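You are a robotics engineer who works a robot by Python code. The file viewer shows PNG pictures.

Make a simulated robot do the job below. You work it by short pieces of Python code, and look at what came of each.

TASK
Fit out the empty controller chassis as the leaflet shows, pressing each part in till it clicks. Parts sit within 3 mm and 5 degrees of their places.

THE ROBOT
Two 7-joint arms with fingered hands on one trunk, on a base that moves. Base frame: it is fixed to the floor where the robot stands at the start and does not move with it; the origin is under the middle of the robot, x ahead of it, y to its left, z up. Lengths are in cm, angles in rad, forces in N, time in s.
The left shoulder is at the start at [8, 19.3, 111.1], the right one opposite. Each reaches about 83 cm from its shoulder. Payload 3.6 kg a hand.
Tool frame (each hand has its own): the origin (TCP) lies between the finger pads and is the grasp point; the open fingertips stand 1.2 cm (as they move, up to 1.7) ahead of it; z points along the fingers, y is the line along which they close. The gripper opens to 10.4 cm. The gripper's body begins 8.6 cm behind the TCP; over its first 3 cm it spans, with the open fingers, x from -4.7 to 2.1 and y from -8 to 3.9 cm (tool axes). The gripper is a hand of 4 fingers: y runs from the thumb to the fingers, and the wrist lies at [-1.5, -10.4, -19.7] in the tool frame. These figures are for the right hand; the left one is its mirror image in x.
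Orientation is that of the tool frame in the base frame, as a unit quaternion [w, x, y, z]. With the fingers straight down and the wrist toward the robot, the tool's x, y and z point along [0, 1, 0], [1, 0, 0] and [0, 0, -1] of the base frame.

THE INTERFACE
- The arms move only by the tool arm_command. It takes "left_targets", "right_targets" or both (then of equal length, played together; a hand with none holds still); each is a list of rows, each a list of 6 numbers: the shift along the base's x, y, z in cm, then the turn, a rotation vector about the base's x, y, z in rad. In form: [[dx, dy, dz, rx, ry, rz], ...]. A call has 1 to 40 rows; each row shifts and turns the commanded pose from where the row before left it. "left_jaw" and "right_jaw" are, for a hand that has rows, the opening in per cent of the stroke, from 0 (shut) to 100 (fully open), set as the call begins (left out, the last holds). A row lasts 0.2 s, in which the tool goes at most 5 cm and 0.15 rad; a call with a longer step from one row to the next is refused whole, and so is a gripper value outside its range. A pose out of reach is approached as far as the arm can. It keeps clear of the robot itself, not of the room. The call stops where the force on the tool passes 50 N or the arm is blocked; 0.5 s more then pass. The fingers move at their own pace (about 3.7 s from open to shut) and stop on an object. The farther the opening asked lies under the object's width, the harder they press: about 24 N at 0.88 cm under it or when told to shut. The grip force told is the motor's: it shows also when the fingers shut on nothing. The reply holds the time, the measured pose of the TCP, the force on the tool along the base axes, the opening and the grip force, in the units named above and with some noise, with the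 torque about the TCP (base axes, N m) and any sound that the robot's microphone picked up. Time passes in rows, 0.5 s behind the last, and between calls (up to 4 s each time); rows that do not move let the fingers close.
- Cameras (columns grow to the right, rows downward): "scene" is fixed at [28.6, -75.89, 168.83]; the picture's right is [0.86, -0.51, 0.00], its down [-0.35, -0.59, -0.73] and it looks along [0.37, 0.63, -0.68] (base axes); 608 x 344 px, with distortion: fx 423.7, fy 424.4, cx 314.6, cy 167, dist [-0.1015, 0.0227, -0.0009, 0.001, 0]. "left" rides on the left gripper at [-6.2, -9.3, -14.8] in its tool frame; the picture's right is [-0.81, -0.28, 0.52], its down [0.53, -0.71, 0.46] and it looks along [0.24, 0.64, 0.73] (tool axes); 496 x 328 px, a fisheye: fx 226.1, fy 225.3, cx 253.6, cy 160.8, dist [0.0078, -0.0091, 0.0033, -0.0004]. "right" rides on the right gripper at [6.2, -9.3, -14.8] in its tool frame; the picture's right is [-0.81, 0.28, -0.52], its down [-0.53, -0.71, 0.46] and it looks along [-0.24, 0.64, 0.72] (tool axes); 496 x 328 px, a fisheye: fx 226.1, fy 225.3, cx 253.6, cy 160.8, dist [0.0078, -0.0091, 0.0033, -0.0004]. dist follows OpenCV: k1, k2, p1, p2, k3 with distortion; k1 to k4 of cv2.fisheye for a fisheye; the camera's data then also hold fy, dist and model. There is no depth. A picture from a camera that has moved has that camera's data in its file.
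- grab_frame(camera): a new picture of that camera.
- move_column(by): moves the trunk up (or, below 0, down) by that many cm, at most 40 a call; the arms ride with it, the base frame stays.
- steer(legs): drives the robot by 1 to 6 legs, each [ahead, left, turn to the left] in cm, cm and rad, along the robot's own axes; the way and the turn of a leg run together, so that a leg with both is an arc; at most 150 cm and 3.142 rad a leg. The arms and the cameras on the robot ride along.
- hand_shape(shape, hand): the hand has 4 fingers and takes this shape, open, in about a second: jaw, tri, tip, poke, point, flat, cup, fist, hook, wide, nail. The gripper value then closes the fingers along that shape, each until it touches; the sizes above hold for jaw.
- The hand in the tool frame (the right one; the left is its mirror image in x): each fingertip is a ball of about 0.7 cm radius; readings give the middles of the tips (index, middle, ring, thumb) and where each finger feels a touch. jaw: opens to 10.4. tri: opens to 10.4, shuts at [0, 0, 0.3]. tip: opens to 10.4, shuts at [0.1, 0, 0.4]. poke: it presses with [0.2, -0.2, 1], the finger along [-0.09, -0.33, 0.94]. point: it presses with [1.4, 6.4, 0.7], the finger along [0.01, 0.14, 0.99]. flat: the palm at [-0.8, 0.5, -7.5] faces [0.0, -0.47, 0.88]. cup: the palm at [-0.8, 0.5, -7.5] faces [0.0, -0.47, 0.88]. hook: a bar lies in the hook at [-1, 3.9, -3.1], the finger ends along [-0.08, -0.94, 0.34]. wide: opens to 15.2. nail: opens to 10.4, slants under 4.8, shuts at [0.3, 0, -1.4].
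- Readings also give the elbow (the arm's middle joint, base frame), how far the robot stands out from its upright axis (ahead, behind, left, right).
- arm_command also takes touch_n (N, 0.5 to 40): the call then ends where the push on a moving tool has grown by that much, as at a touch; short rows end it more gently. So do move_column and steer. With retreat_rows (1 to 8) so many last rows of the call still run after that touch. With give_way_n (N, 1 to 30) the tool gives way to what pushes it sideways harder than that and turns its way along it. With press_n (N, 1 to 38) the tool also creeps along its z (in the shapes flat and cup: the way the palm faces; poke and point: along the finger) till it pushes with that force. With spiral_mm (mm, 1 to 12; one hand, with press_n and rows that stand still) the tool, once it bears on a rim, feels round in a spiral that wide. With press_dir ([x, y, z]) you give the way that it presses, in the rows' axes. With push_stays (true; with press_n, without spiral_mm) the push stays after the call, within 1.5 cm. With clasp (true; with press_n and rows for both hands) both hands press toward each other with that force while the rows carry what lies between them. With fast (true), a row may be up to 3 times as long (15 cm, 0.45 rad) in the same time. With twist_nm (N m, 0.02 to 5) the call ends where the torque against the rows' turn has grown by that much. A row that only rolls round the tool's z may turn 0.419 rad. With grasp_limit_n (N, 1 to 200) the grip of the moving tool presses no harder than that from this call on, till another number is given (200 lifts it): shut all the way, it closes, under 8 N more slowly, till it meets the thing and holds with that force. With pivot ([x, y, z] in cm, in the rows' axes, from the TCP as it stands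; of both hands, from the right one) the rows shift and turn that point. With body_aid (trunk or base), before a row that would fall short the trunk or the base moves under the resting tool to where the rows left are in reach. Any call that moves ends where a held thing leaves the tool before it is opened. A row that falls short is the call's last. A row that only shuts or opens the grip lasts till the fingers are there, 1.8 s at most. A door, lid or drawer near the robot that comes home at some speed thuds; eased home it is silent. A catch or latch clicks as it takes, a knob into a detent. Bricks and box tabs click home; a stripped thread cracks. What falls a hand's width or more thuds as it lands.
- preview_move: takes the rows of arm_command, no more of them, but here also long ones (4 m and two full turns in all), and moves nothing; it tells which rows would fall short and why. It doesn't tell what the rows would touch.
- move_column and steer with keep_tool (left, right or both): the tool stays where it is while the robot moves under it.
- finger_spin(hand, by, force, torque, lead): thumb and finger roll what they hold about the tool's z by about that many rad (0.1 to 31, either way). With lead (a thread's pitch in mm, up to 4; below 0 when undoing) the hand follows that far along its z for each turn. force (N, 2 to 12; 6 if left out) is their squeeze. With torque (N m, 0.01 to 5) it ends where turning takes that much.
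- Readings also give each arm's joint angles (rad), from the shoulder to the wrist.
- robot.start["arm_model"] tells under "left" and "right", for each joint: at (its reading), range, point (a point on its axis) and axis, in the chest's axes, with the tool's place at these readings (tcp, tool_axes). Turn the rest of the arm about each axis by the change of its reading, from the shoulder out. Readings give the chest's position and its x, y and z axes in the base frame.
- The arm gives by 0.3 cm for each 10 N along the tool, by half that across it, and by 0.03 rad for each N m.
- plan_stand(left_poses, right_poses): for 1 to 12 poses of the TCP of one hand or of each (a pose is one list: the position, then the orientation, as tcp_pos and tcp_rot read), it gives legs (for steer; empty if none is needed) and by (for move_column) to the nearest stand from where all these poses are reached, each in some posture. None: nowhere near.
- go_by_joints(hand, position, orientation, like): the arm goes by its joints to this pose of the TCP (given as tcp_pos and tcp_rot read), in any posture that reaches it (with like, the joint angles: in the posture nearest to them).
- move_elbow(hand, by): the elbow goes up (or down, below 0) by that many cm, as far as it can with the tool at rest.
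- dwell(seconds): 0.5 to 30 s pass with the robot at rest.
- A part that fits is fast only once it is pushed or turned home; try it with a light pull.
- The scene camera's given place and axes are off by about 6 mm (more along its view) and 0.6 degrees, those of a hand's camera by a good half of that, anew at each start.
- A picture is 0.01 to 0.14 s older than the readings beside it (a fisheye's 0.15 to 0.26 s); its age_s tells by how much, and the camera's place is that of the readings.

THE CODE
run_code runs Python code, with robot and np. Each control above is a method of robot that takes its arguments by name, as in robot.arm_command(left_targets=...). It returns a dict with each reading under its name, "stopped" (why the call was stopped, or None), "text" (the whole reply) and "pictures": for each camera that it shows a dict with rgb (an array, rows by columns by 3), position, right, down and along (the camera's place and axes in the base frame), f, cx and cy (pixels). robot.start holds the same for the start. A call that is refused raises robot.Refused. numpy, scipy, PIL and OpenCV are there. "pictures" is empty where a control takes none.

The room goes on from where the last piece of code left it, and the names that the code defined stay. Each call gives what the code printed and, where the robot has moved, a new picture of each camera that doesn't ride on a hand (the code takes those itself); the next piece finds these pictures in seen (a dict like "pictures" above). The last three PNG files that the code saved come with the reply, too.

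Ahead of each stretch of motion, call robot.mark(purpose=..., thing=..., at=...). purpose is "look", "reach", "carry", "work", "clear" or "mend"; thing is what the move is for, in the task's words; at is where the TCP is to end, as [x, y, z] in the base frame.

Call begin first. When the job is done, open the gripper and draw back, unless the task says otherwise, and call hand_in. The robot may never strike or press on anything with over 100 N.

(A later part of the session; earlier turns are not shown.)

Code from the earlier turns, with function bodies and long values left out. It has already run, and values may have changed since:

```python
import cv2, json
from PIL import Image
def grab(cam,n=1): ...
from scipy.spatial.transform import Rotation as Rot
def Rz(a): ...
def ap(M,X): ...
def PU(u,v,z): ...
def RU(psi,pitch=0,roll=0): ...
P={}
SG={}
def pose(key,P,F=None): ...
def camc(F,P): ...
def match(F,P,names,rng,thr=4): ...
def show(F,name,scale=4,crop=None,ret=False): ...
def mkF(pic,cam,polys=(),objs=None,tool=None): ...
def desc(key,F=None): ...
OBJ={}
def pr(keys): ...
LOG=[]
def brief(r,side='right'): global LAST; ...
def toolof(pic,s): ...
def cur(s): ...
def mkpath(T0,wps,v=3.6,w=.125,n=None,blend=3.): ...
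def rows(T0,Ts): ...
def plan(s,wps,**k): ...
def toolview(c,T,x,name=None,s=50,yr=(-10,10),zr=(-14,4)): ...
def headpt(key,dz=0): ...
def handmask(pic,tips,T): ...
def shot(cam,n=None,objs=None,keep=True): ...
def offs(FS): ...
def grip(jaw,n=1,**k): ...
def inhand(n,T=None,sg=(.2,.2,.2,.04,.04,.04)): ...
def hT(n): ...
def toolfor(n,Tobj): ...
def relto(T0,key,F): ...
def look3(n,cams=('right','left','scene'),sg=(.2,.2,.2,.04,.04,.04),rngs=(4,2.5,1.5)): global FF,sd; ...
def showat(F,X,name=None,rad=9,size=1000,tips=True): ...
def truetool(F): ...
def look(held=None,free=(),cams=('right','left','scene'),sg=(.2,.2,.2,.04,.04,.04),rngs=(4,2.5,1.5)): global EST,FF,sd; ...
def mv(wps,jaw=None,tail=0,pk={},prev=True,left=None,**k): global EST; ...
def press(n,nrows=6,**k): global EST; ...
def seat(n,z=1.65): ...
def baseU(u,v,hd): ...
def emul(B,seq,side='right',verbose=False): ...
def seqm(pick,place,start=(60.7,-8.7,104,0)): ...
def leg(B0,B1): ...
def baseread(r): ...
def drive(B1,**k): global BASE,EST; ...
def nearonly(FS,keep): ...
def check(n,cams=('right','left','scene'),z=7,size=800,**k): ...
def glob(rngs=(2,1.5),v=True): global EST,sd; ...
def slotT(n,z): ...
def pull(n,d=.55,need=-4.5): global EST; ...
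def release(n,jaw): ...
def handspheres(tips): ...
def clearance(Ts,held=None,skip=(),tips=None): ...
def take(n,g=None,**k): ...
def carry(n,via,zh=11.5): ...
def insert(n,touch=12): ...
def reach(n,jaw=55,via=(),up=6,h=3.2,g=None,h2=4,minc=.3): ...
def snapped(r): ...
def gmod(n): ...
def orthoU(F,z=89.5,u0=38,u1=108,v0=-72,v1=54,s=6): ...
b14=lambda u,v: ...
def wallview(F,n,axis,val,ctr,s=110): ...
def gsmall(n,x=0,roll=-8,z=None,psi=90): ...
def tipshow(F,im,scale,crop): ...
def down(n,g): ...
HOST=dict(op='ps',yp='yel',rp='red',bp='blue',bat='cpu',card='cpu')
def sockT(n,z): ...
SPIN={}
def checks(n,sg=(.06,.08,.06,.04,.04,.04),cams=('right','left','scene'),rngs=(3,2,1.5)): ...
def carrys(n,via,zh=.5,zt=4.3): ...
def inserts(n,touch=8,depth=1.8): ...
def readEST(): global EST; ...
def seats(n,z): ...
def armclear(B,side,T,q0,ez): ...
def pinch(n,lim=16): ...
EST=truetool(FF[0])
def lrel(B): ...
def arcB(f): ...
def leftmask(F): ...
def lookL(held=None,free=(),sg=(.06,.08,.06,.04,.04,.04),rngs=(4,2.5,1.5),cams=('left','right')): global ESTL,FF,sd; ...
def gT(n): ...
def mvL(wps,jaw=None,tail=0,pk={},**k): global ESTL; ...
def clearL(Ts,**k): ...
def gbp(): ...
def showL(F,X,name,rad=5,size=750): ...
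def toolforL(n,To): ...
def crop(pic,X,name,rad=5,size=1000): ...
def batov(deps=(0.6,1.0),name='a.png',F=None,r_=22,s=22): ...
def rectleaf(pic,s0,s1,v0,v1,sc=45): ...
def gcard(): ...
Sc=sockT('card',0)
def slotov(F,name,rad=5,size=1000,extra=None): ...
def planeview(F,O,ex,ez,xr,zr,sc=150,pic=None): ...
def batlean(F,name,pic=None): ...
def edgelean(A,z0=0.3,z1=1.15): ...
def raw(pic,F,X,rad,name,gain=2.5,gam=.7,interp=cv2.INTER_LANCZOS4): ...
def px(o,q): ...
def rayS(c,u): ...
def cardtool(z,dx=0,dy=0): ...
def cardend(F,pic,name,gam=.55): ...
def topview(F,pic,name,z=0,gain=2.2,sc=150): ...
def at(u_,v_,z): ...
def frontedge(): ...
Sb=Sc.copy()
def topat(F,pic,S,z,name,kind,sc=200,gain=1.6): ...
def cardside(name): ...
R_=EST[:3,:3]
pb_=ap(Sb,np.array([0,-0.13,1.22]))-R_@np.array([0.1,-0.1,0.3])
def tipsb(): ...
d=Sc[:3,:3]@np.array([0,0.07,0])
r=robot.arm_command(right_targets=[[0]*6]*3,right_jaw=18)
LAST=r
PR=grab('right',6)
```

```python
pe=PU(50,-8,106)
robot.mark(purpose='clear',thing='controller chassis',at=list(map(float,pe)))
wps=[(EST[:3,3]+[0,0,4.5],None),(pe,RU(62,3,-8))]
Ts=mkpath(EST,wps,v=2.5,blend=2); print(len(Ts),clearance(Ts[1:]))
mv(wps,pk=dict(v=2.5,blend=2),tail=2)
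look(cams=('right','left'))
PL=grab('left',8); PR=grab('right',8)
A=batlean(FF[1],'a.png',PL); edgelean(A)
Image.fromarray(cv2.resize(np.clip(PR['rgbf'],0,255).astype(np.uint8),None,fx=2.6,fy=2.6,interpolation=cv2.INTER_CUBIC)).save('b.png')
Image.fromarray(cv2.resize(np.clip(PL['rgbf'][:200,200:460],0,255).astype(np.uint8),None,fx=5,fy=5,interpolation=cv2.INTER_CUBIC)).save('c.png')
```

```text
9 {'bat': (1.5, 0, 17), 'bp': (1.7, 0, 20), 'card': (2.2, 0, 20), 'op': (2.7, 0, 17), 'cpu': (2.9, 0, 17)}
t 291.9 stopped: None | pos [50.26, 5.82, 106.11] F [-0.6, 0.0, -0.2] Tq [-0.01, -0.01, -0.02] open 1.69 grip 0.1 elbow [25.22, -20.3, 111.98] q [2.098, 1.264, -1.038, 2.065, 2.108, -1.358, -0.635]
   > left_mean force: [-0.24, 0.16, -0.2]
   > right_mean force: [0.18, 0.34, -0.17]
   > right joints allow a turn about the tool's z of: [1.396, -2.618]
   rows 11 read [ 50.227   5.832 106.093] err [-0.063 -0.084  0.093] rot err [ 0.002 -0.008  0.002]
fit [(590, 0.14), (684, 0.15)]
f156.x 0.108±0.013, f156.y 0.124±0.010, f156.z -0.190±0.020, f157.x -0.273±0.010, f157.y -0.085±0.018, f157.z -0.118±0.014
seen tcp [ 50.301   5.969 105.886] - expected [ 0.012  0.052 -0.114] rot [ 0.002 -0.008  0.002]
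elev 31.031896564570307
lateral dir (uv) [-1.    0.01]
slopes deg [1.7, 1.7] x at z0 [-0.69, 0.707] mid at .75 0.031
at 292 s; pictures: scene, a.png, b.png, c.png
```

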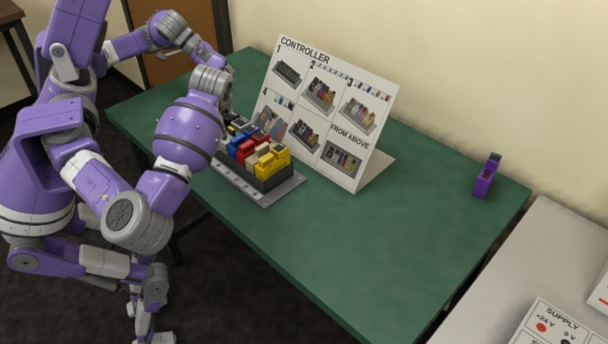

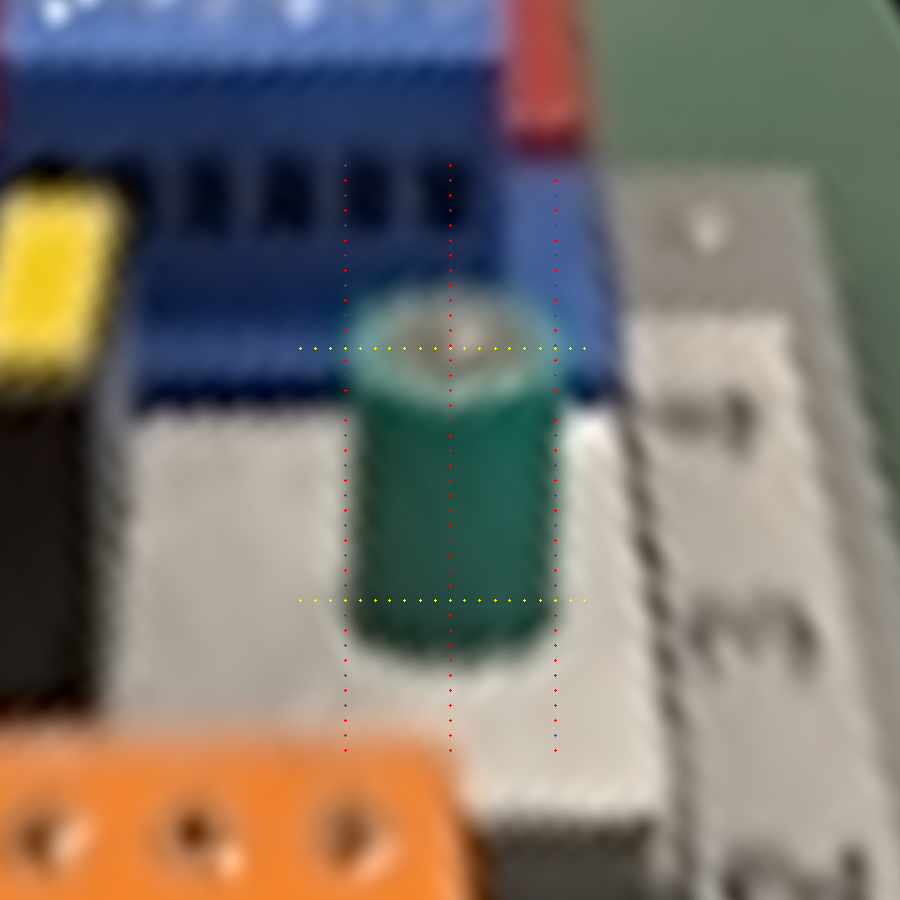

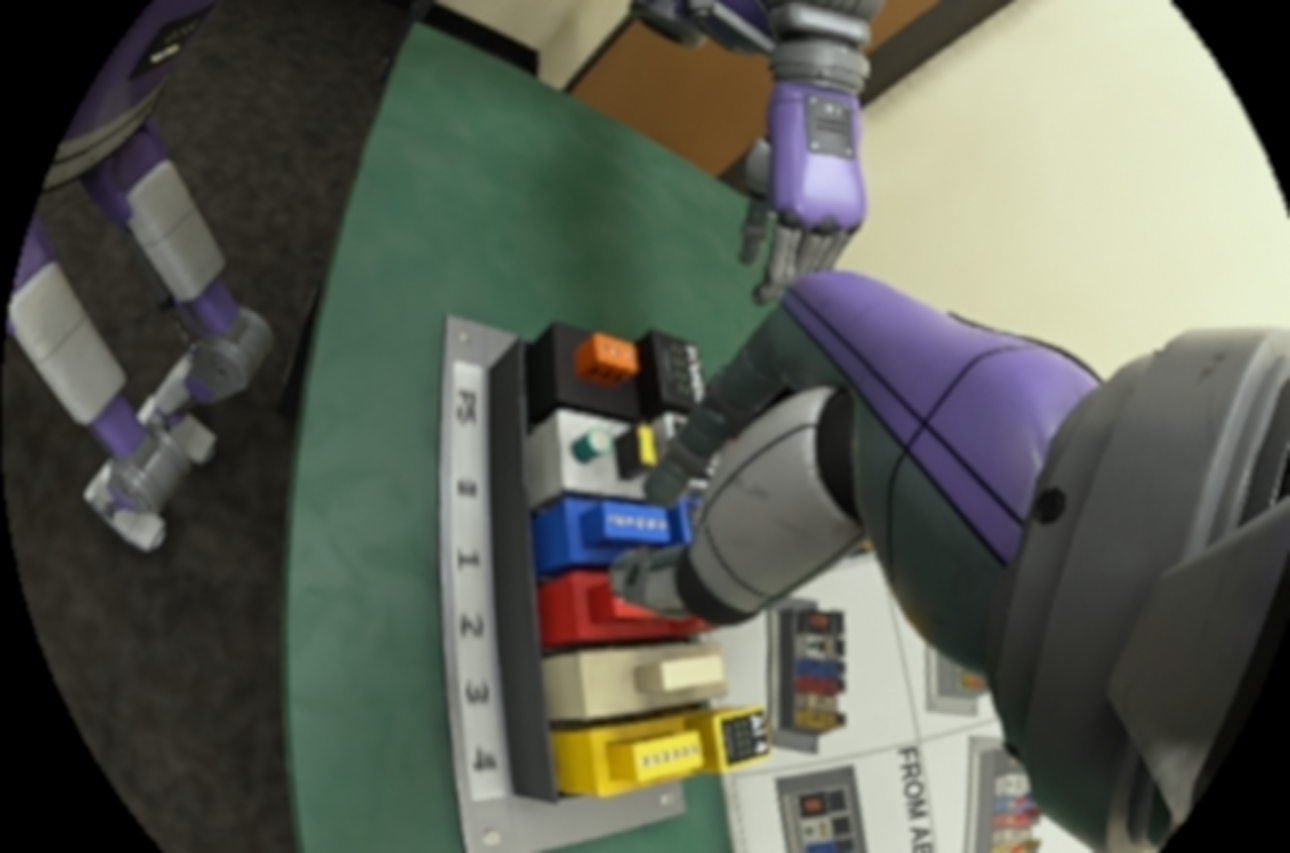

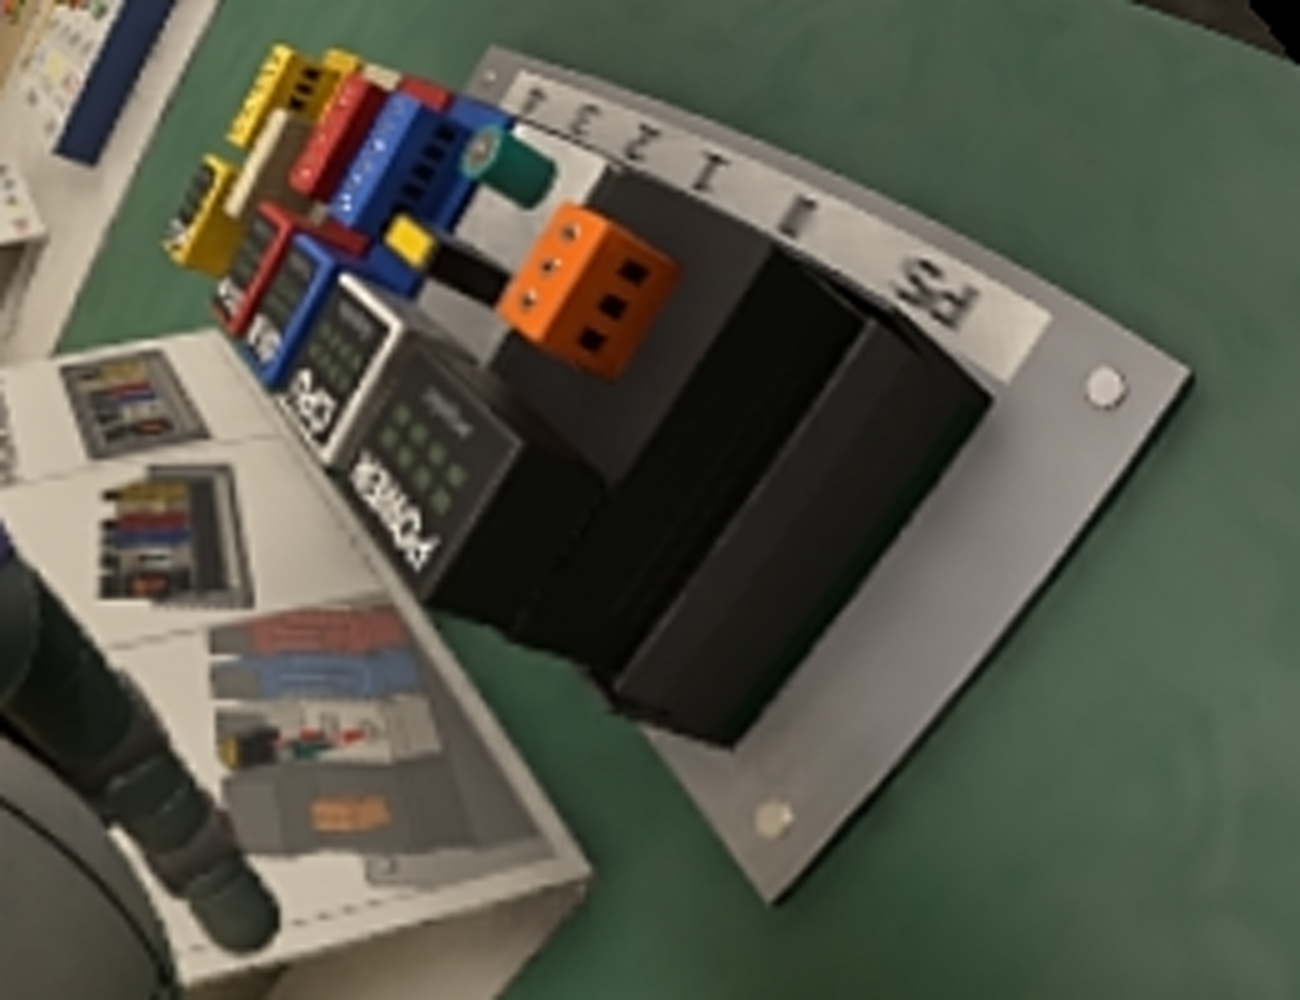

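```python
print({k:SG[k] for k in SG if k.startswith('rpS') or k.startswith('cpuS') or k.startswith('cardS') or k.startswith('batS')})
P['br']=0.7; P['kl']=2.45
parts=('ps','cpu','blue','red','bei','yel','op','bp','rp','yp','card','bat')
for n in parts:
    for a,s in zip('xyzabc',(.2,.2,.3,.12,.12,.12)):
        if not(n=='bat' and a=='c'): SG[OBJ[n]+'.'+a]=s
look(free=parts,cams=('right','left'),rngs=(3,2,1.5))
Tch=pose('ch',P,None)
for n in parts:
    T=pose(OBJ[n],P,None)
    rot=np.round(np.degrees(Rot.from_matrix(Tch[:3,:3].T@T[:3,:3]@Rz(-SPIN.get(n,0))).as_rotvec()),1)
    if n in HOST: rel=(np.linalg.inv(sockT(n,0))@T)[:3,3]
    else:
        try: rel=(np.linalg.inv(slotT(n,1.62))@T)[:3,3]
        except Exception as e: rel=(np.linalg.inv(Tch)@T)[:3,3]
    print(n,np.round(rel,2),rot)
showat(FF[0],PU(56,-5,96),'a.png',rad=14,size=1300,tips=False)
showat(FF[1],PU(57,-1,96),'b.png',rad=9,size=1200,tips=False)
```

```text
{'cpuS.x': 0.15, 'cpuS.y': 0.15, 'cpuS.z': 0.3, 'cpuS.a': 0.02, 'cpuS.b': 0.02, 'cpuS.c': 0.02, 'rpS.x': 0.1, 'rpS.y': 0.1, 'rpS.z': 0.3, 'rpS.a': 0.05, 'rpS.b': 0.05, 'rpS.c': 0.05, 'batS.x': 0.1, 'batS.y': 0.1, 'batS.z': 0.3, 'batS.a': 0.05, 'batS.b': 0.05, 'batS.c': 0, 'cardS.x': 0.1, 'cardS.y': 0.1, 'cardS.z': 0.3, 'cardS.a': 0.05, 'cardS.b': 0.05, 'cardS.c': 0.05}
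fit [(596, 0.14), (684, 0.11)]
redS.x -0.002±0.103, redS.y 0.032±0.127, redS.z -0.027±0.052, redS.a 0.007±0.017, redS.b 0.007±0.011, redS.c -0.004±0.011, cpuS.x 0.070±0.048, cpuS.y 0.082±0.068, cpuS.z -0.010±0.033, cpuS.a 0.006±0.008, cpuS.b -0.005±0.006, cpuS.c 0.012±0.008, psS.x 0.062±0.039, psS.y -0.014±0.062, psS.z 0.067±0.033, psS.a -0.007±0.007, psS.b -0.003±0.005, psS.c 0.003±0.006, blueS.x 0.021±0.086, blueS.y 0.044±0.127, blueS.z -0.018±0.043, blueS.a 0.003±0.015, blueS.b 0.003±0.010, blueS.c 0.005±0.016, beiS.x 0.099±0.091, beiS.y -0.024±0.093, beiS.z 0.111±0.036, beiS.a 0.000±0.011, beiS.b -0.005±0.010, beiS.c 0.005±0.012, yelS.x 0.063±0.102, yelS.y -0.069±0.079, yelS.z 0.067±0.057, yelS.a -0.006±0.011, yelS.b -0.002±0.011, yelS.c -0.001±0.006, opS.x -0.024±0.053, opS.y -0.031±0.062, opS.z 0.086±0.027, opS.a -0.007±0.019, opS.b 0.008±0.022, opS.c 0.009±0.025, ypS.x 0.034±0.077, ypS.y -0.087±0.081, ypS.z 0.069±0.062, ypS.a -0.025±0.031, ypS.b -0.016±0.021, ypS.c -0.020±0.029, rpS.x -0.007±0.103, rpS.y -0.009±0.125, rpS.z 0.079±0.068, rpS.a -0.006±0.035, rpS.b -0.015±0.034, rpS.c 0.006±0.058, bpS.x 0.022±0.056, bpS.y -0.048±0.070, bpS.z 0.063±0.035, bpS.a -0.020±0.025, bpS.b -0.007±0.018, bpS.c -0.006±0.025, batS.x -0.078±0.116, batS.y 0.068±0.120, batS.z 0.041±0.044, batS.a 0.004±0.042, batS.b 0.004±0.046, cardS.x 0.076±0.100, cardS.y 0.092±0.098, cardS.z 0.037±0.069, cardS.a 0.035±0.043, cardS.b -0.075±0.042, cardS.c 0.039±0.037, f158.x 0.055±0.025, f158.y 0.095±0.026, f158.z -0.058±0.047, f159.x -0.269±0.015, f159.y -0.086±0.025, f159.z -0.086±0.032
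seen tcp [ 50.249   5.939 106.018] - expected [-0.052 -0.029  0.132] rot [0. 0. 0.]
ps [ 0.02 -0.01  0.11] [-0.4 -0.2  0.2]
cpu [0.03 0.08 0.05] [ 0.4 -0.3  0.7]
blue [-0.02  0.04  0.02] [0.2 0.2 0.3]
red [-0.04  0.04  0.  ] [ 0.4  0.4 -0.2]
bei [ 0.06 -0.02  0.09] [ 0.  -0.3  0.3]
yel [ 0.02 -0.06  0.05] [-0.3 -0.1 -0.1]
op [-0.02 -0.03 -0.66] [-0.6 -0.   0.4]
bp [ 0.02 -0.05 -0.62] [-1.  -0.  -0.3]
rp [-0.02 -0.01 -0.62] [-0.2  0.4 -0. ]
yp [ 0.03 -0.09 -0.63] [-1.8 -0.6 -0.8]
card [ 0.08  0.1  -0.83] [4.4 2.3 2.5]
bat [-0.08  0.07 -0.81] [0.4 0.4 0.3]
at 292 s; pictures: a.png, b.png
```

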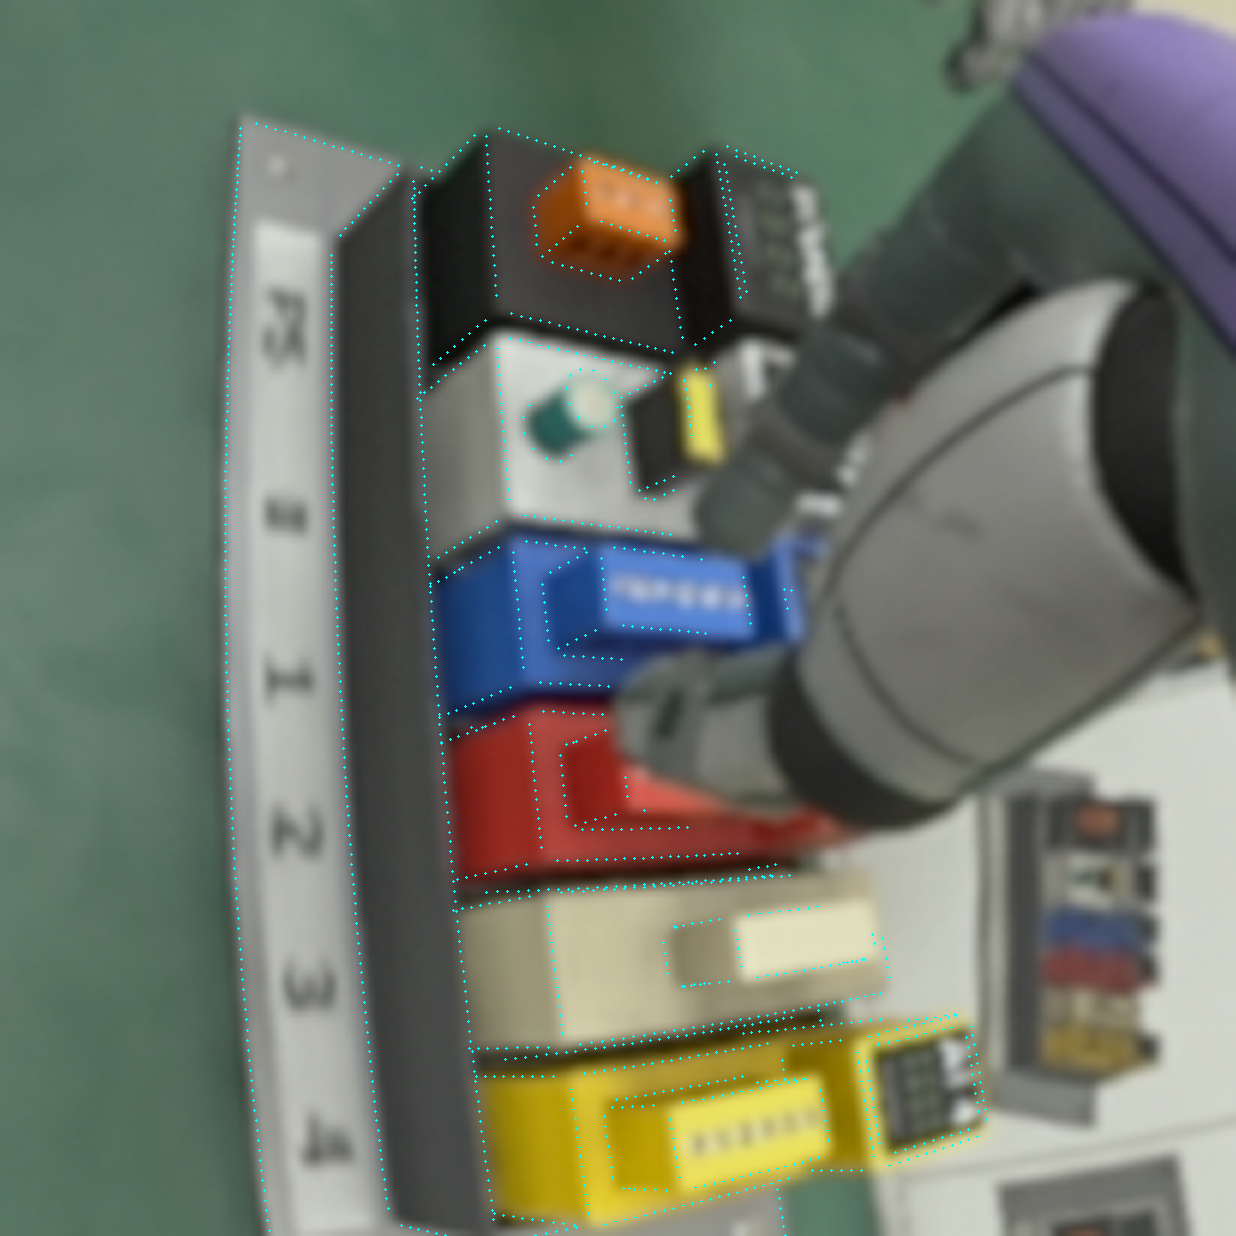

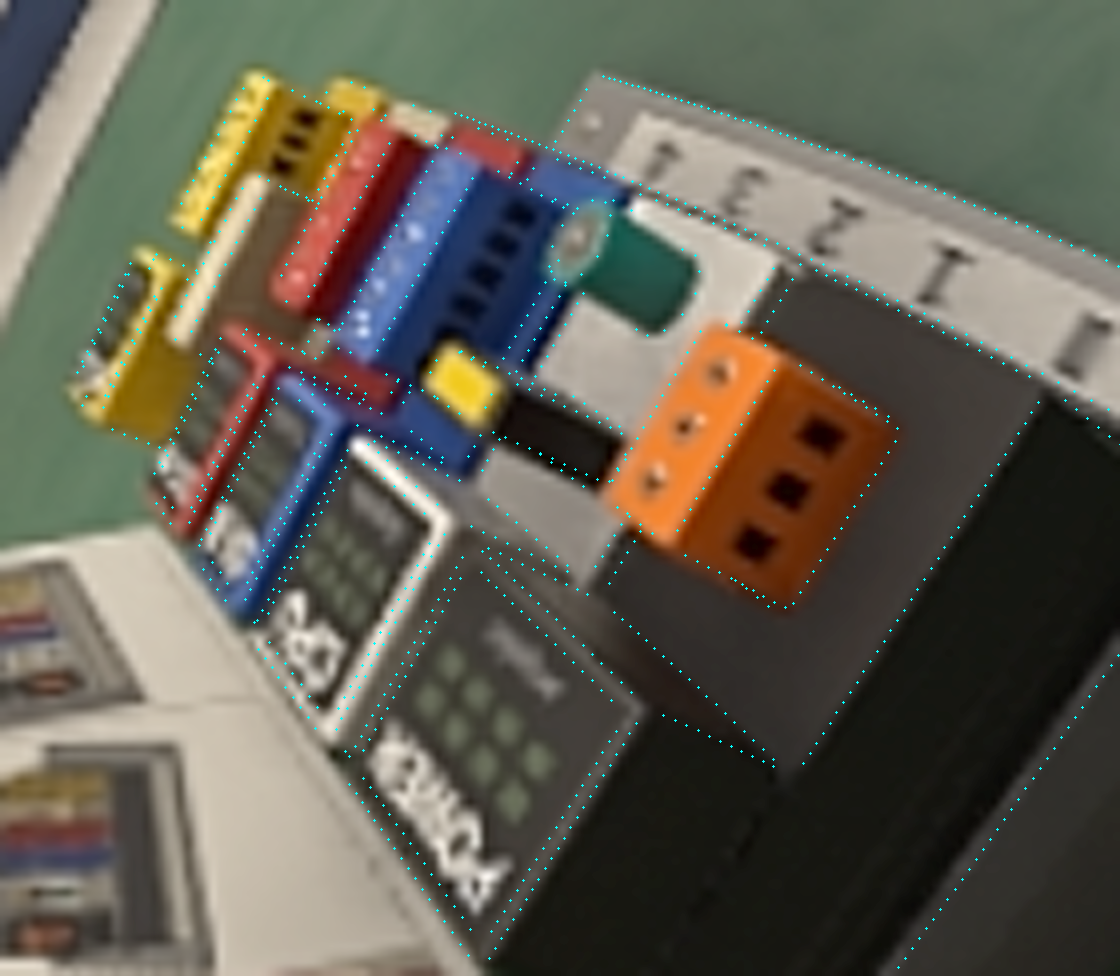

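```python
look(cams=('right','left'))
res=[]
for F,pic,nm in ((FF[0],PR,'a.png'),(FF[1],PL,'b.png')):
    im,xs,zs=topat(F,pic,Sc,2.13,nm,'card',gain=1.3)
    yl=(im[...,0]+im[...,1])/2-im[...,2]; U,V=np.meshgrid(xs,zs)
    box=(abs(U)<.9)&(abs(V)<1.8); m=box&(yl>0.5*yl[box].max())
    Q=np.c_[U[m],V[m]]; ev,evec=np.linalg.eigh(np.cov(Q.T))
    oc=ap(np.linalg.inv(Sc),np.array(camc(F,P)['position'])); p=np.array([Q[:,1].mean(),-Q[:,0].mean(),2.13]); res.append((p,(oc-p)/np.linalg.norm(oc-p)))
    print(F['cam'],'centre u,v',Q.mean(0).round(3),'size',np.sqrt(12*ev).round(2),'yaw',np.degrees(np.arctan(-evec[0,1]/evec[1,1])).round(1))
M=sum(np.eye(3)-np.outer(d,d) for p,d in res); b=sum((np.eye(3)-np.outer(d,d))@p for p,d in res); print('top centre (slot frame)',np.linalg.solve(M,b).round(3))
cardside('c.png')
```

```text
fit [(595, 0.13), (685, 0.11)]
f160.x 0.055±0.013, f160.y 0.096±0.010, f160.z -0.059±0.020, f161.x -0.269±0.010, f161.y -0.088±0.017, f161.z -0.088±0.013
seen tcp [ 50.248   5.941 106.016] - expected [-0.001  0.001 -0.002] rot [0. 0. 0.]
right centre u,v [0.08  0.037] size [0.92 2.06] yaw -3.8
left centre u,v [ 0.023 -0.152] size [0.67 1.95] yaw -0.9
top centre (slot frame) [-0.007 -0.011  2.204]
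at 292 s; pictures: a.png, b.png, c.png
```

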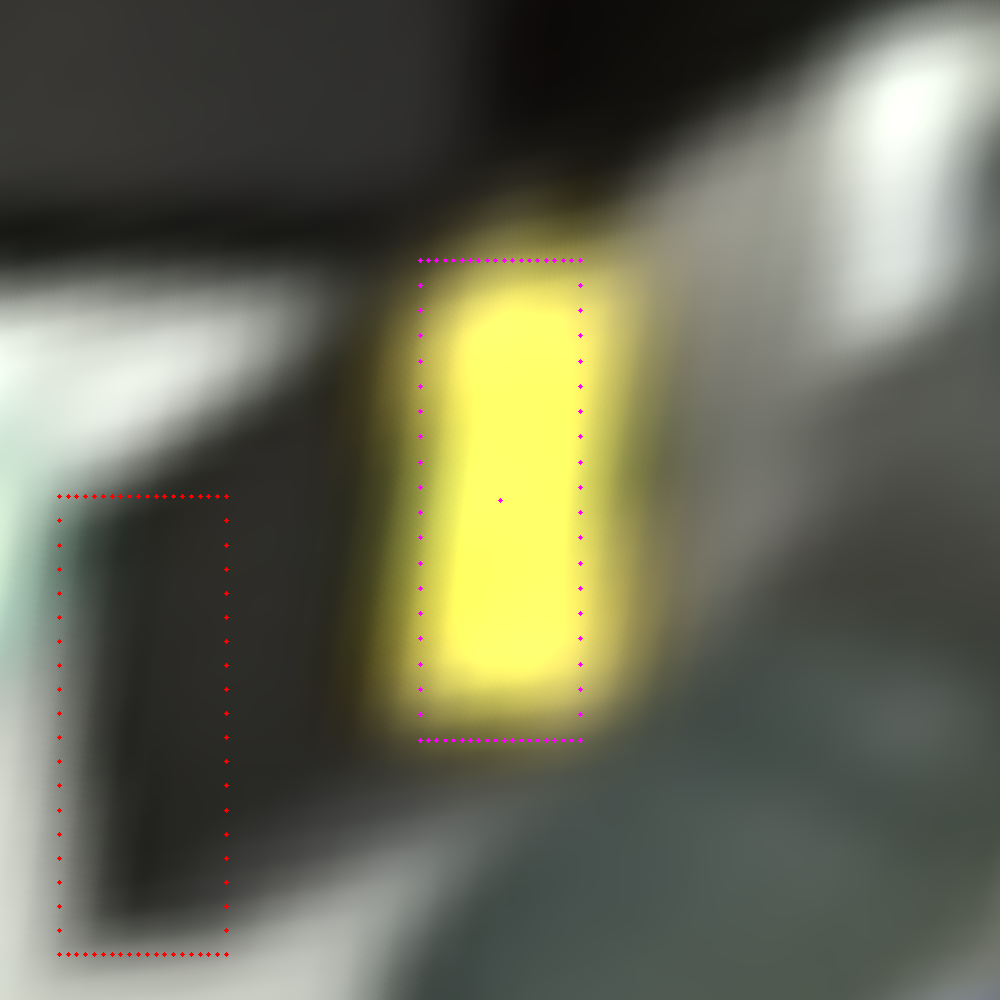

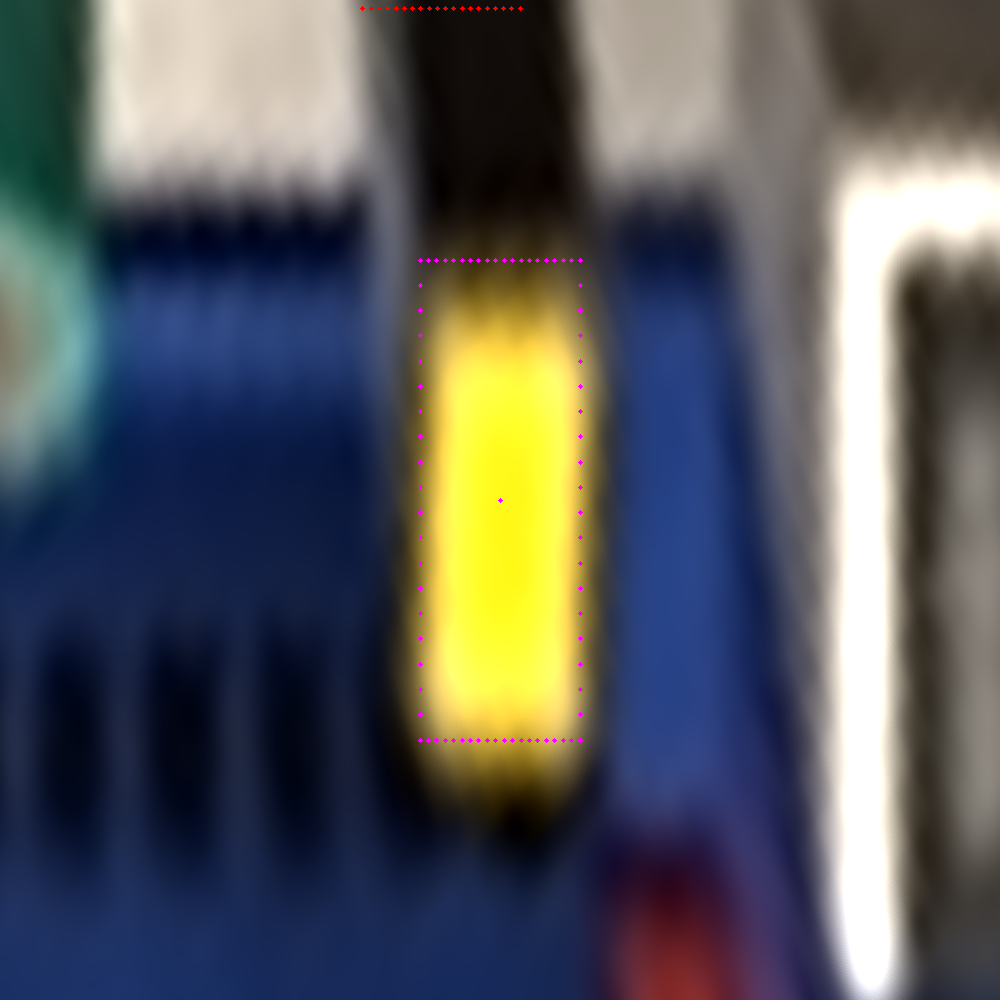

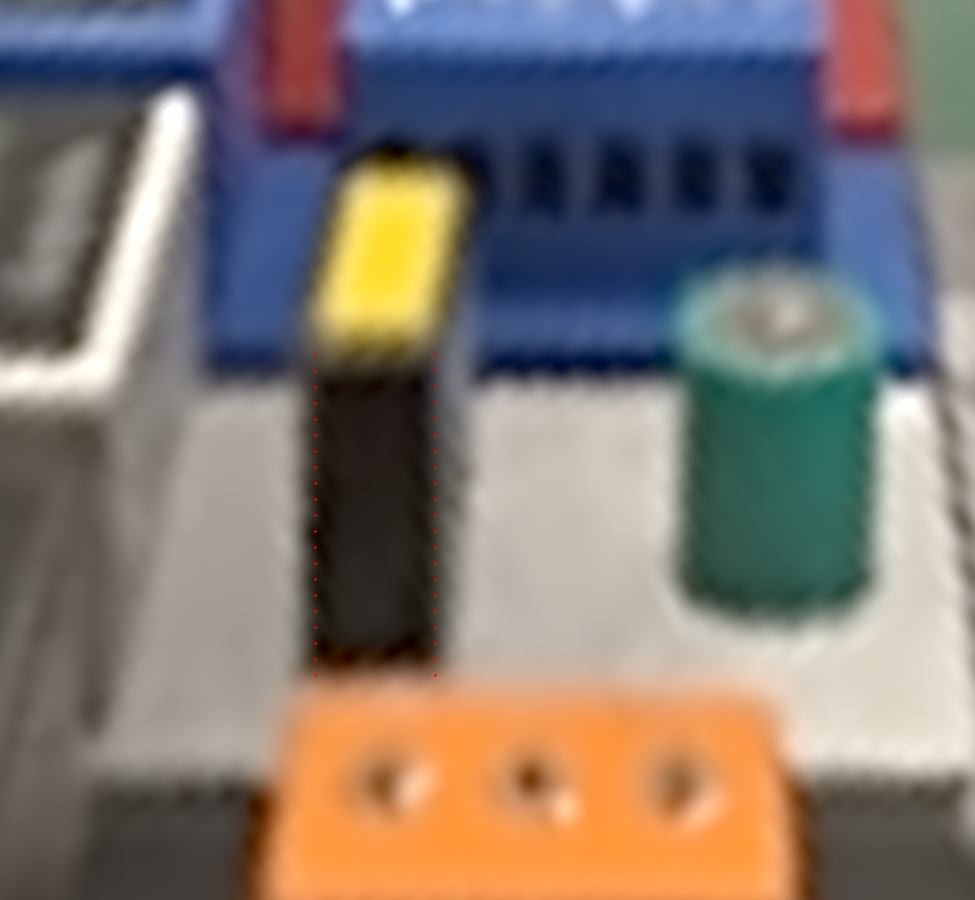

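```python
pl=np.array(LAST['left_tcp_pos']); pr_=np.array(LAST['right_tcp_pos'])
tl=PU(58,27,109); tr=PU(41,-17,109)
N=10; w=np.sin(np.pi*(np.arange(N)+.5)/N); w/=w.sum()
Lr=[[*map(float,(tl-pl)*a),0,0,0] for a in w]+[[0]*6]; Rr=[[*map(float,(tr-pr_)*a),0,0,0] for a in w]+[[0]*6]
pv=robot.preview_move(left_targets=Lr,right_targets=Rr)['text']; print(pv)
if pv.startswith('every row is in reach'):
    robot.mark(purpose='clear',thing='controller chassis',at=list(map(float,tr)))
    r=robot.arm_command(left_targets=Lr,right_targets=Rr,left_jaw=75,right_jaw=75)
    LAST=r; LOG.append(r); brief(r,'right'); brief(r,'left')
    PL=grab('left',4); PR=grab('right',4); PS=grab('scene',4)
    for p,n in ((PL,'a.png'),(PR,'b.png'),(PS,'c.png')):
        Image.fromarray(cv2.resize(np.clip(p['rgbf'],0,255).astype(np.uint8),None,fx=2.5,fy=2.5,interpolation=cv2.INTER_CUBIC)).save(n)
```

```text
left hand would fall short: row 6, 7, 8, 9 (row 6: joint 4 at its end (1 is at the shoulder); short by 0.6 cm and 0.0 rad; the last pose is in reach with the trunk moved by -5.0 cm; with body_aid the robot looks for a place from which the rows are in reach)
left fingertips at the last pose, as now bent (base frame): [[49.1, 39.9, 108.7], [46.8, 41.8, 113.5], [47.6, 42.4, 115.1], [48.0, 43.6, 108.6]]
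right fingertips at the last pose, as now bent (base frame): [[44.6, -3.5, 108.6], [44.2, -5.9, 113.7], [45.6, -6.5, 114.7], [43.9, -6.9, 108.6]]
at 292 s; pictures: scene
```

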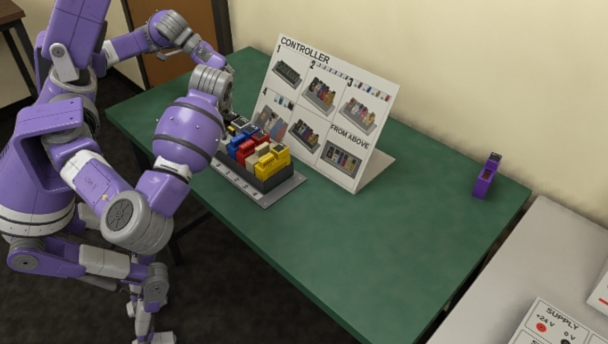

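```python
for tl in (PU(63,26,109),PU(65,25,109),PU(67,24,109)):
    Lr=[[*map(float,(tl-pl)*a),0,0,0] for a in w]+[[0]*6]
    pv=robot.preview_move(left_targets=Lr,right_targets=Rr)['text']; print(tl,pv[:120])
    if pv.startswith('every row is in reach'): break
if pv.startswith('every row is in reach'):
    robot.mark(purpose='clear',thing='controller chassis',at=list(map(float,tr)))
    r=robot.arm_command(left_targets=Lr,right_targets=Rr,left_jaw=75,right_jaw=75)
    LAST=r; LOG.append(r); brief(r,'right'); brief(r,'left')
    PL=grab('left',4); PR=grab('right',4); PS=grab('scene',4)
    for p,n in ((PL,'a.png'),(PR,'b.png'),(PS,'c.png')):
        Image.fromarray(cv2.resize(np.clip(p['rgbf'],0,255).astype(np.uint8),None,fx=2.5,fy=2.5,interpolation=cv2.INTER_CUBIC)).save(n)
```

```text
[ 53.54   42.171 109.   ] every row is in reach
left fingertips at the last pose, as now bent (base frame): [[54.2, 40.3, 108.7], [51.9, 42.3, 113
t 294.2 stopped: None | pos [44.08, -5.09, 108.89] F [0.2, -0.4, -0.3] Tq [-0.01, -0.03, 0.01] open 7.75 grip 0.0 elbow [16.71, -21.41, 112.81] q [2.072, 1.553, -0.927, 1.941, 2.318, -1.587, -0.925]
   > left joints allow a turn about the tool's z of: [2.967, -0.175]
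   > right joints allow a turn about the tool's z of: [2.094, -0.873]
t 294.2 stopped: None | pos [53.52, 42.14, 109.09] F [-0.4, -0.5, -0.9] Tq [-0.03, 0.0, -0.01] open 7.88 grip 0.1 elbow [39.14, 74.49, 110.15] q [1.911, 1.164, -0.599, 2.447, 1.616, -1.459, -0.096]
   > left joints allow a turn about the tool's z of: [2.967, -0.175]
   > right joints allow a turn about the tool's z of: [2.094, -0.873]
at 294 s; pictures: scene, a.png, b.png, c.png
```

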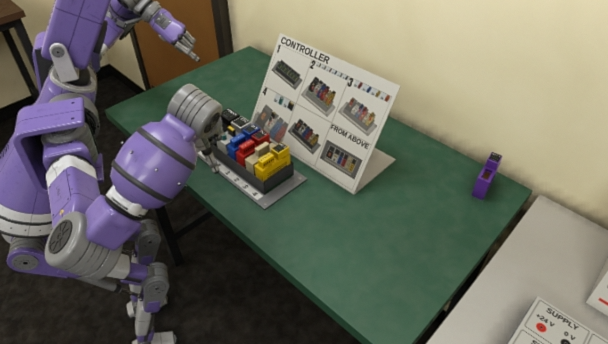

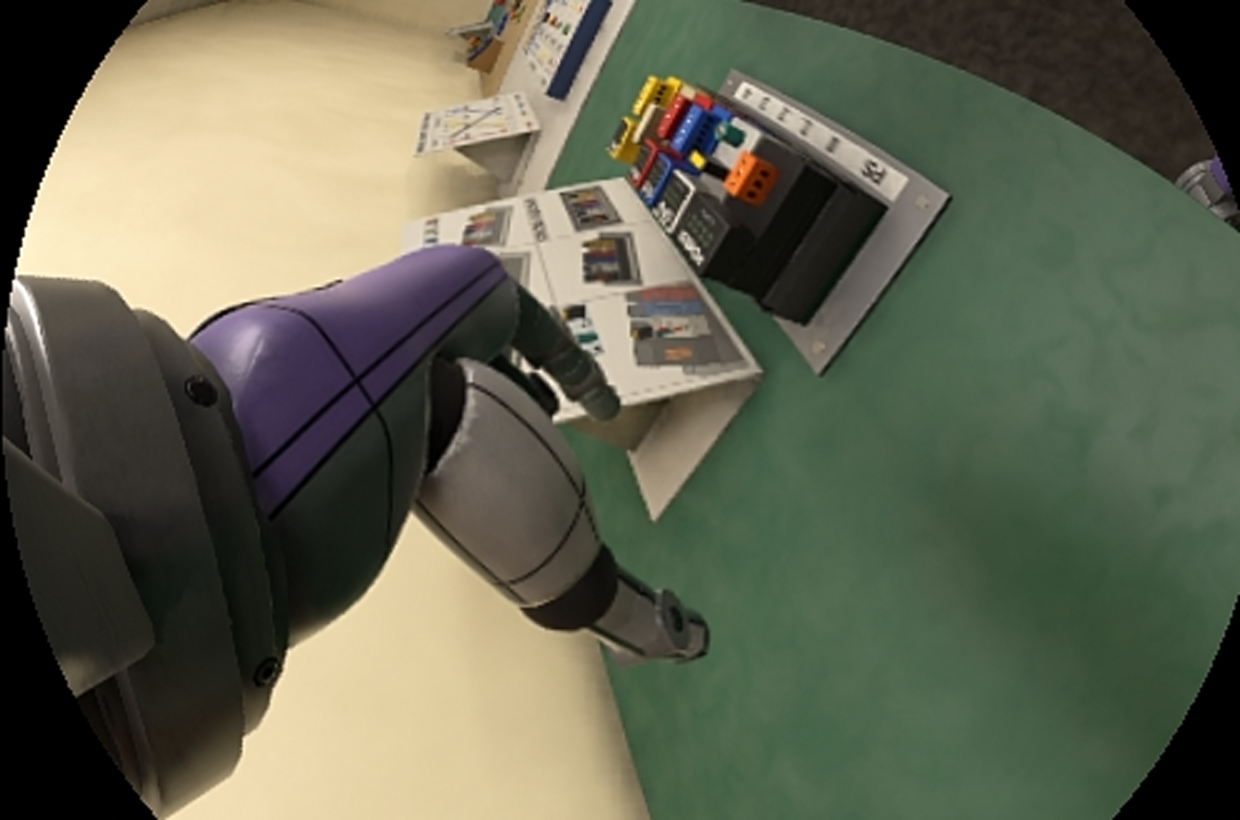

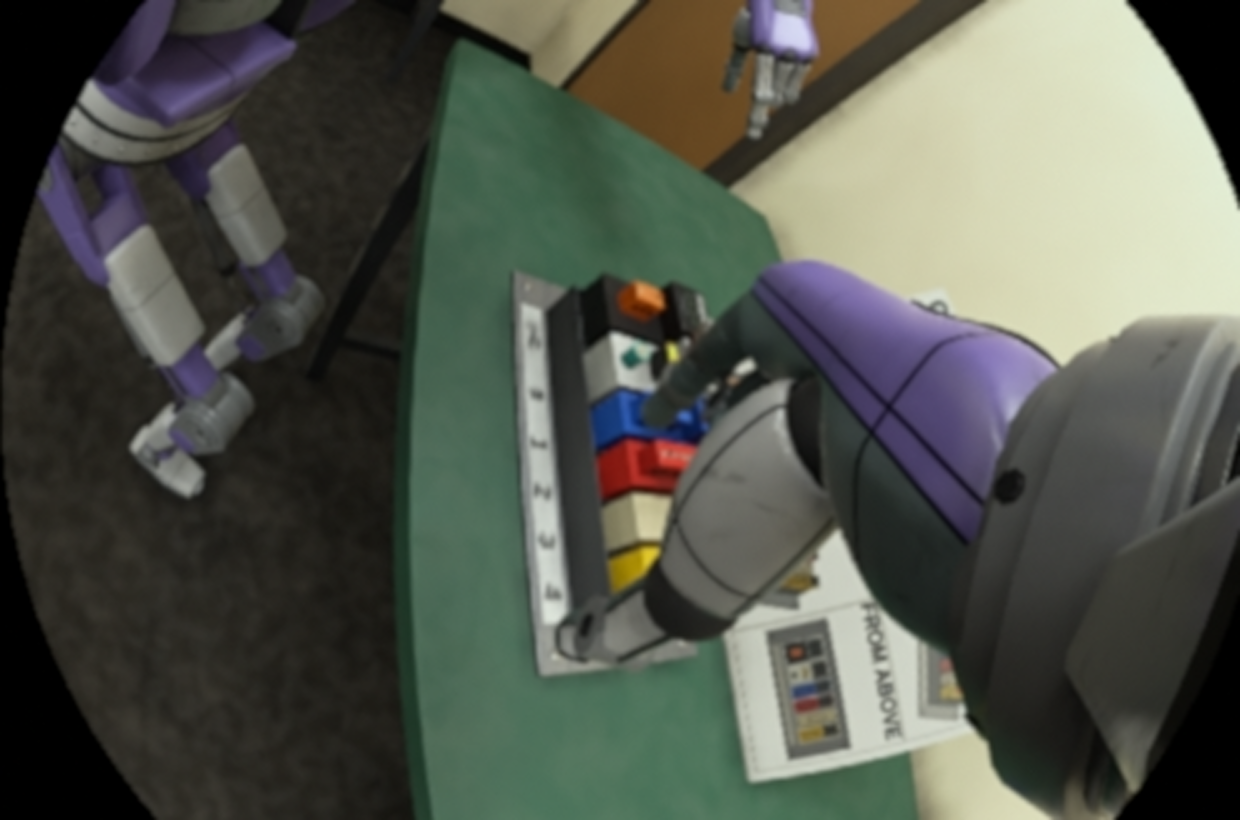

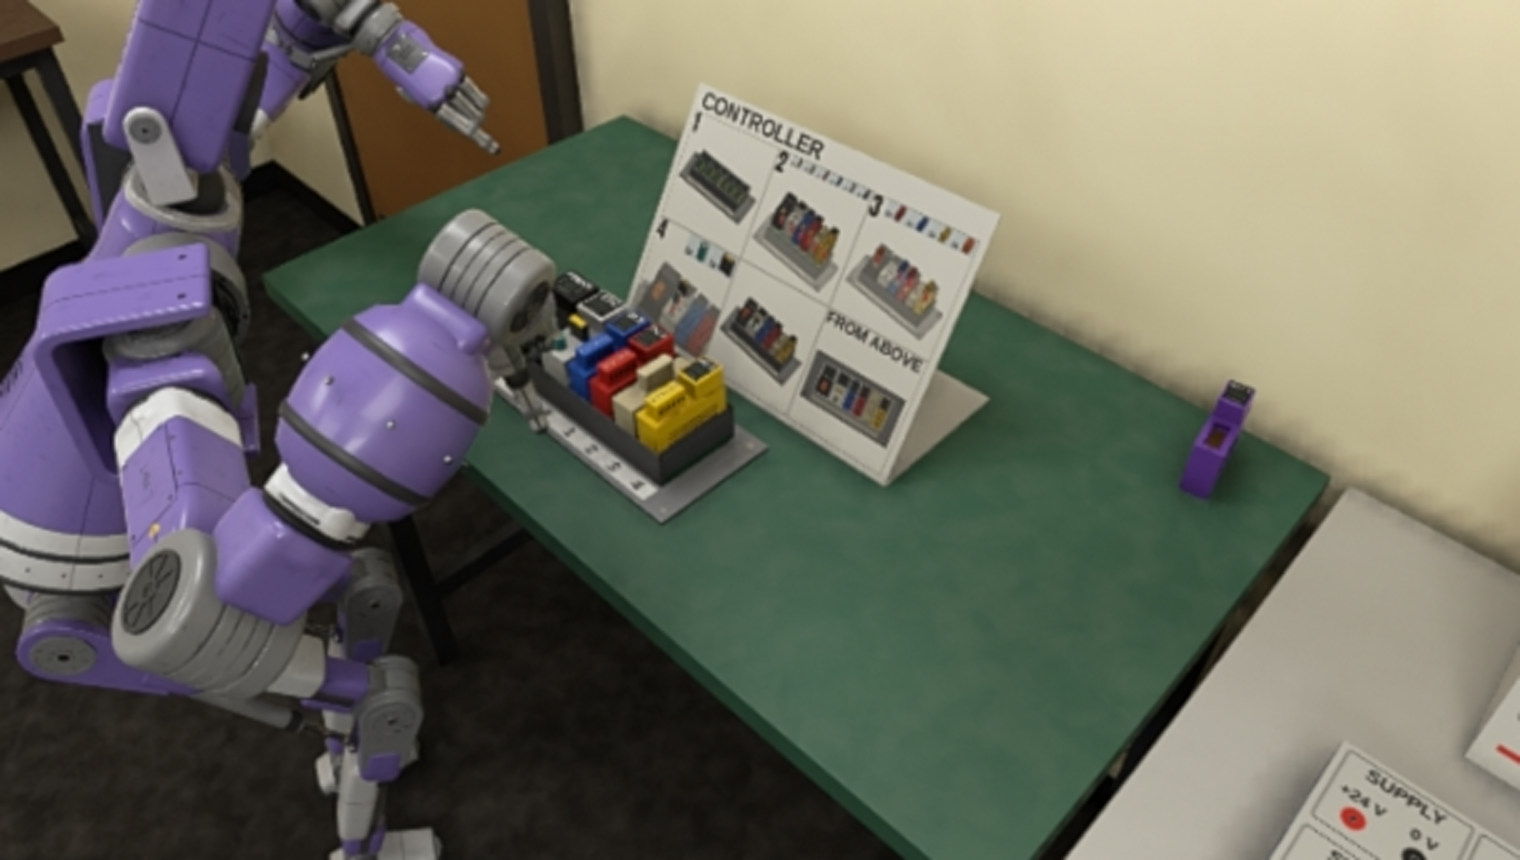

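```python
readEST(); look(cams=('right','left'))
PL=grab('left',8); PR=grab('right',8)
A=batlean(FF[1],'a.png',PL); edgelean(A)
B_=batlean(FF[0],'b.png',PR); edgelean(B_,0.1,1.0)
```

```text
fit [(259, 0.17), (550, 0.14)]
f162.x -0.071±0.028, f162.y 0.098±0.031, f162.z -0.081±0.037, f163.x 0.030±0.024, f163.y -0.179±0.040, f163.z -0.139±0.031
seen tcp [ 44.182  -4.914 108.919] - expected [ 0.015  0.137 -0.026] rot [-0.  0.  0.]
elev 30.70381013896051
lateral dir (uv) [-1.  -0.1]
slopes deg [2.0, 1.8] x at z0 [-0.685, 0.682] mid at .75 0.024
elev 38.19864050131592
lateral dir (uv) [ 0.64 -0.77]
slopes deg [-4.8, 6.2] x at z0 [-0.607, 0.578] mid at .75 -0.005
at 294 s; pictures: a.png, b.png
```

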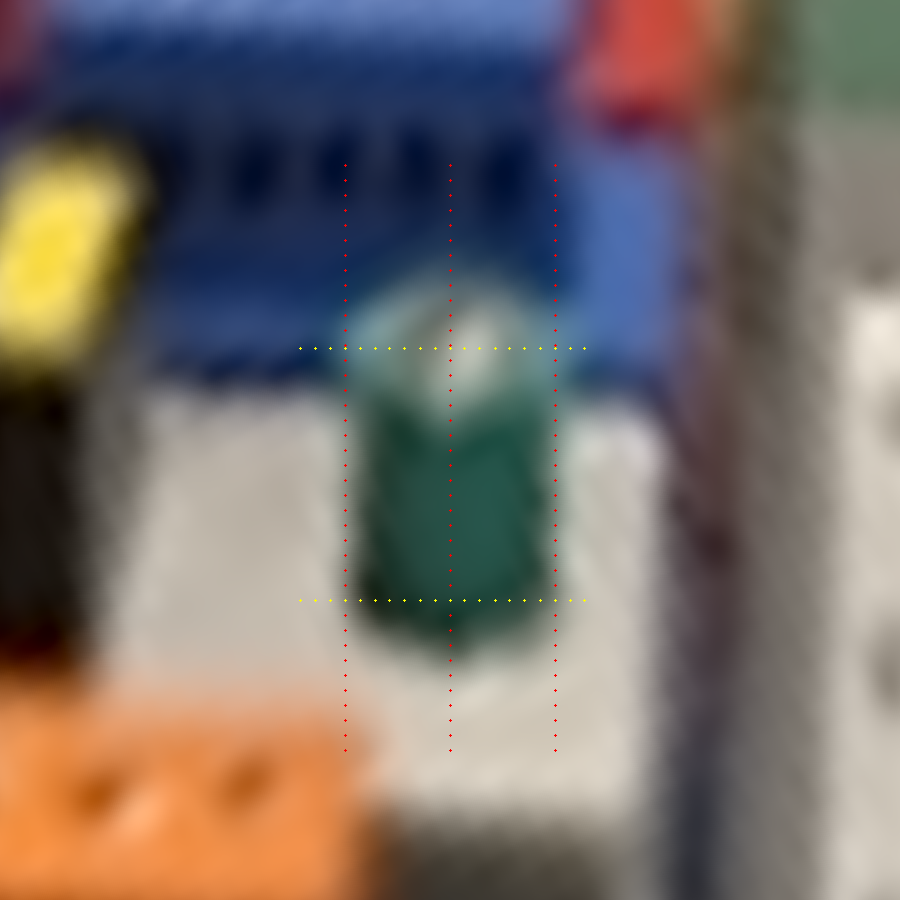

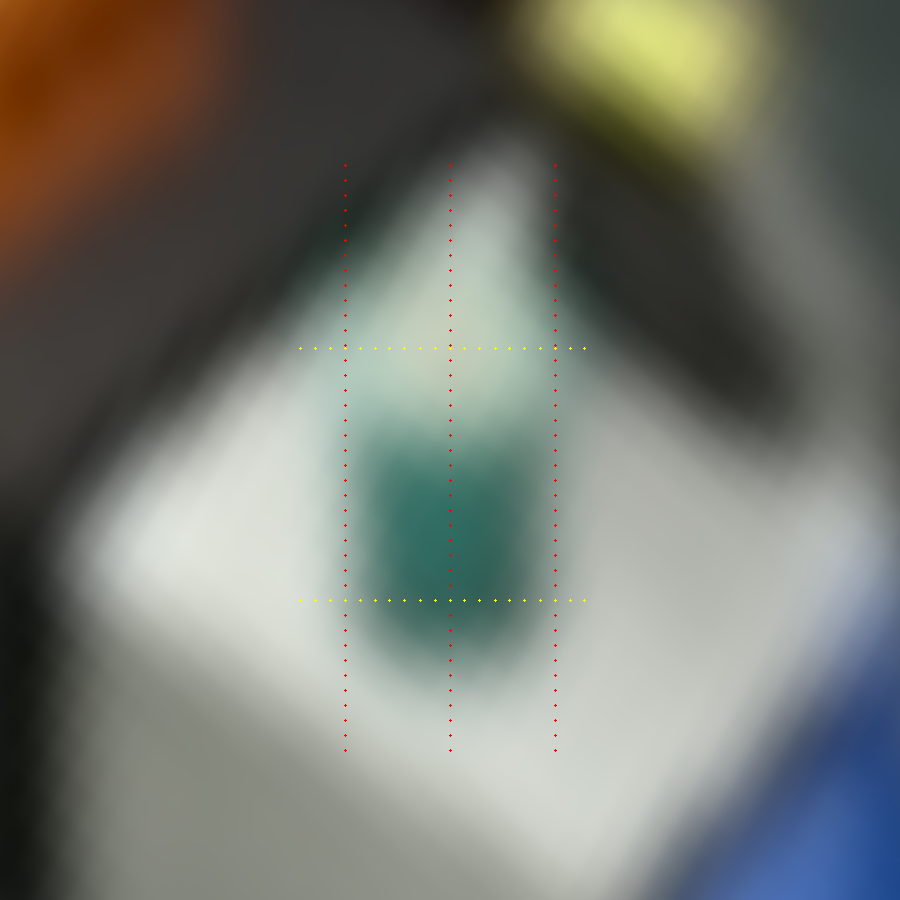

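Request:
hand_in()

```text
Handed in.
```

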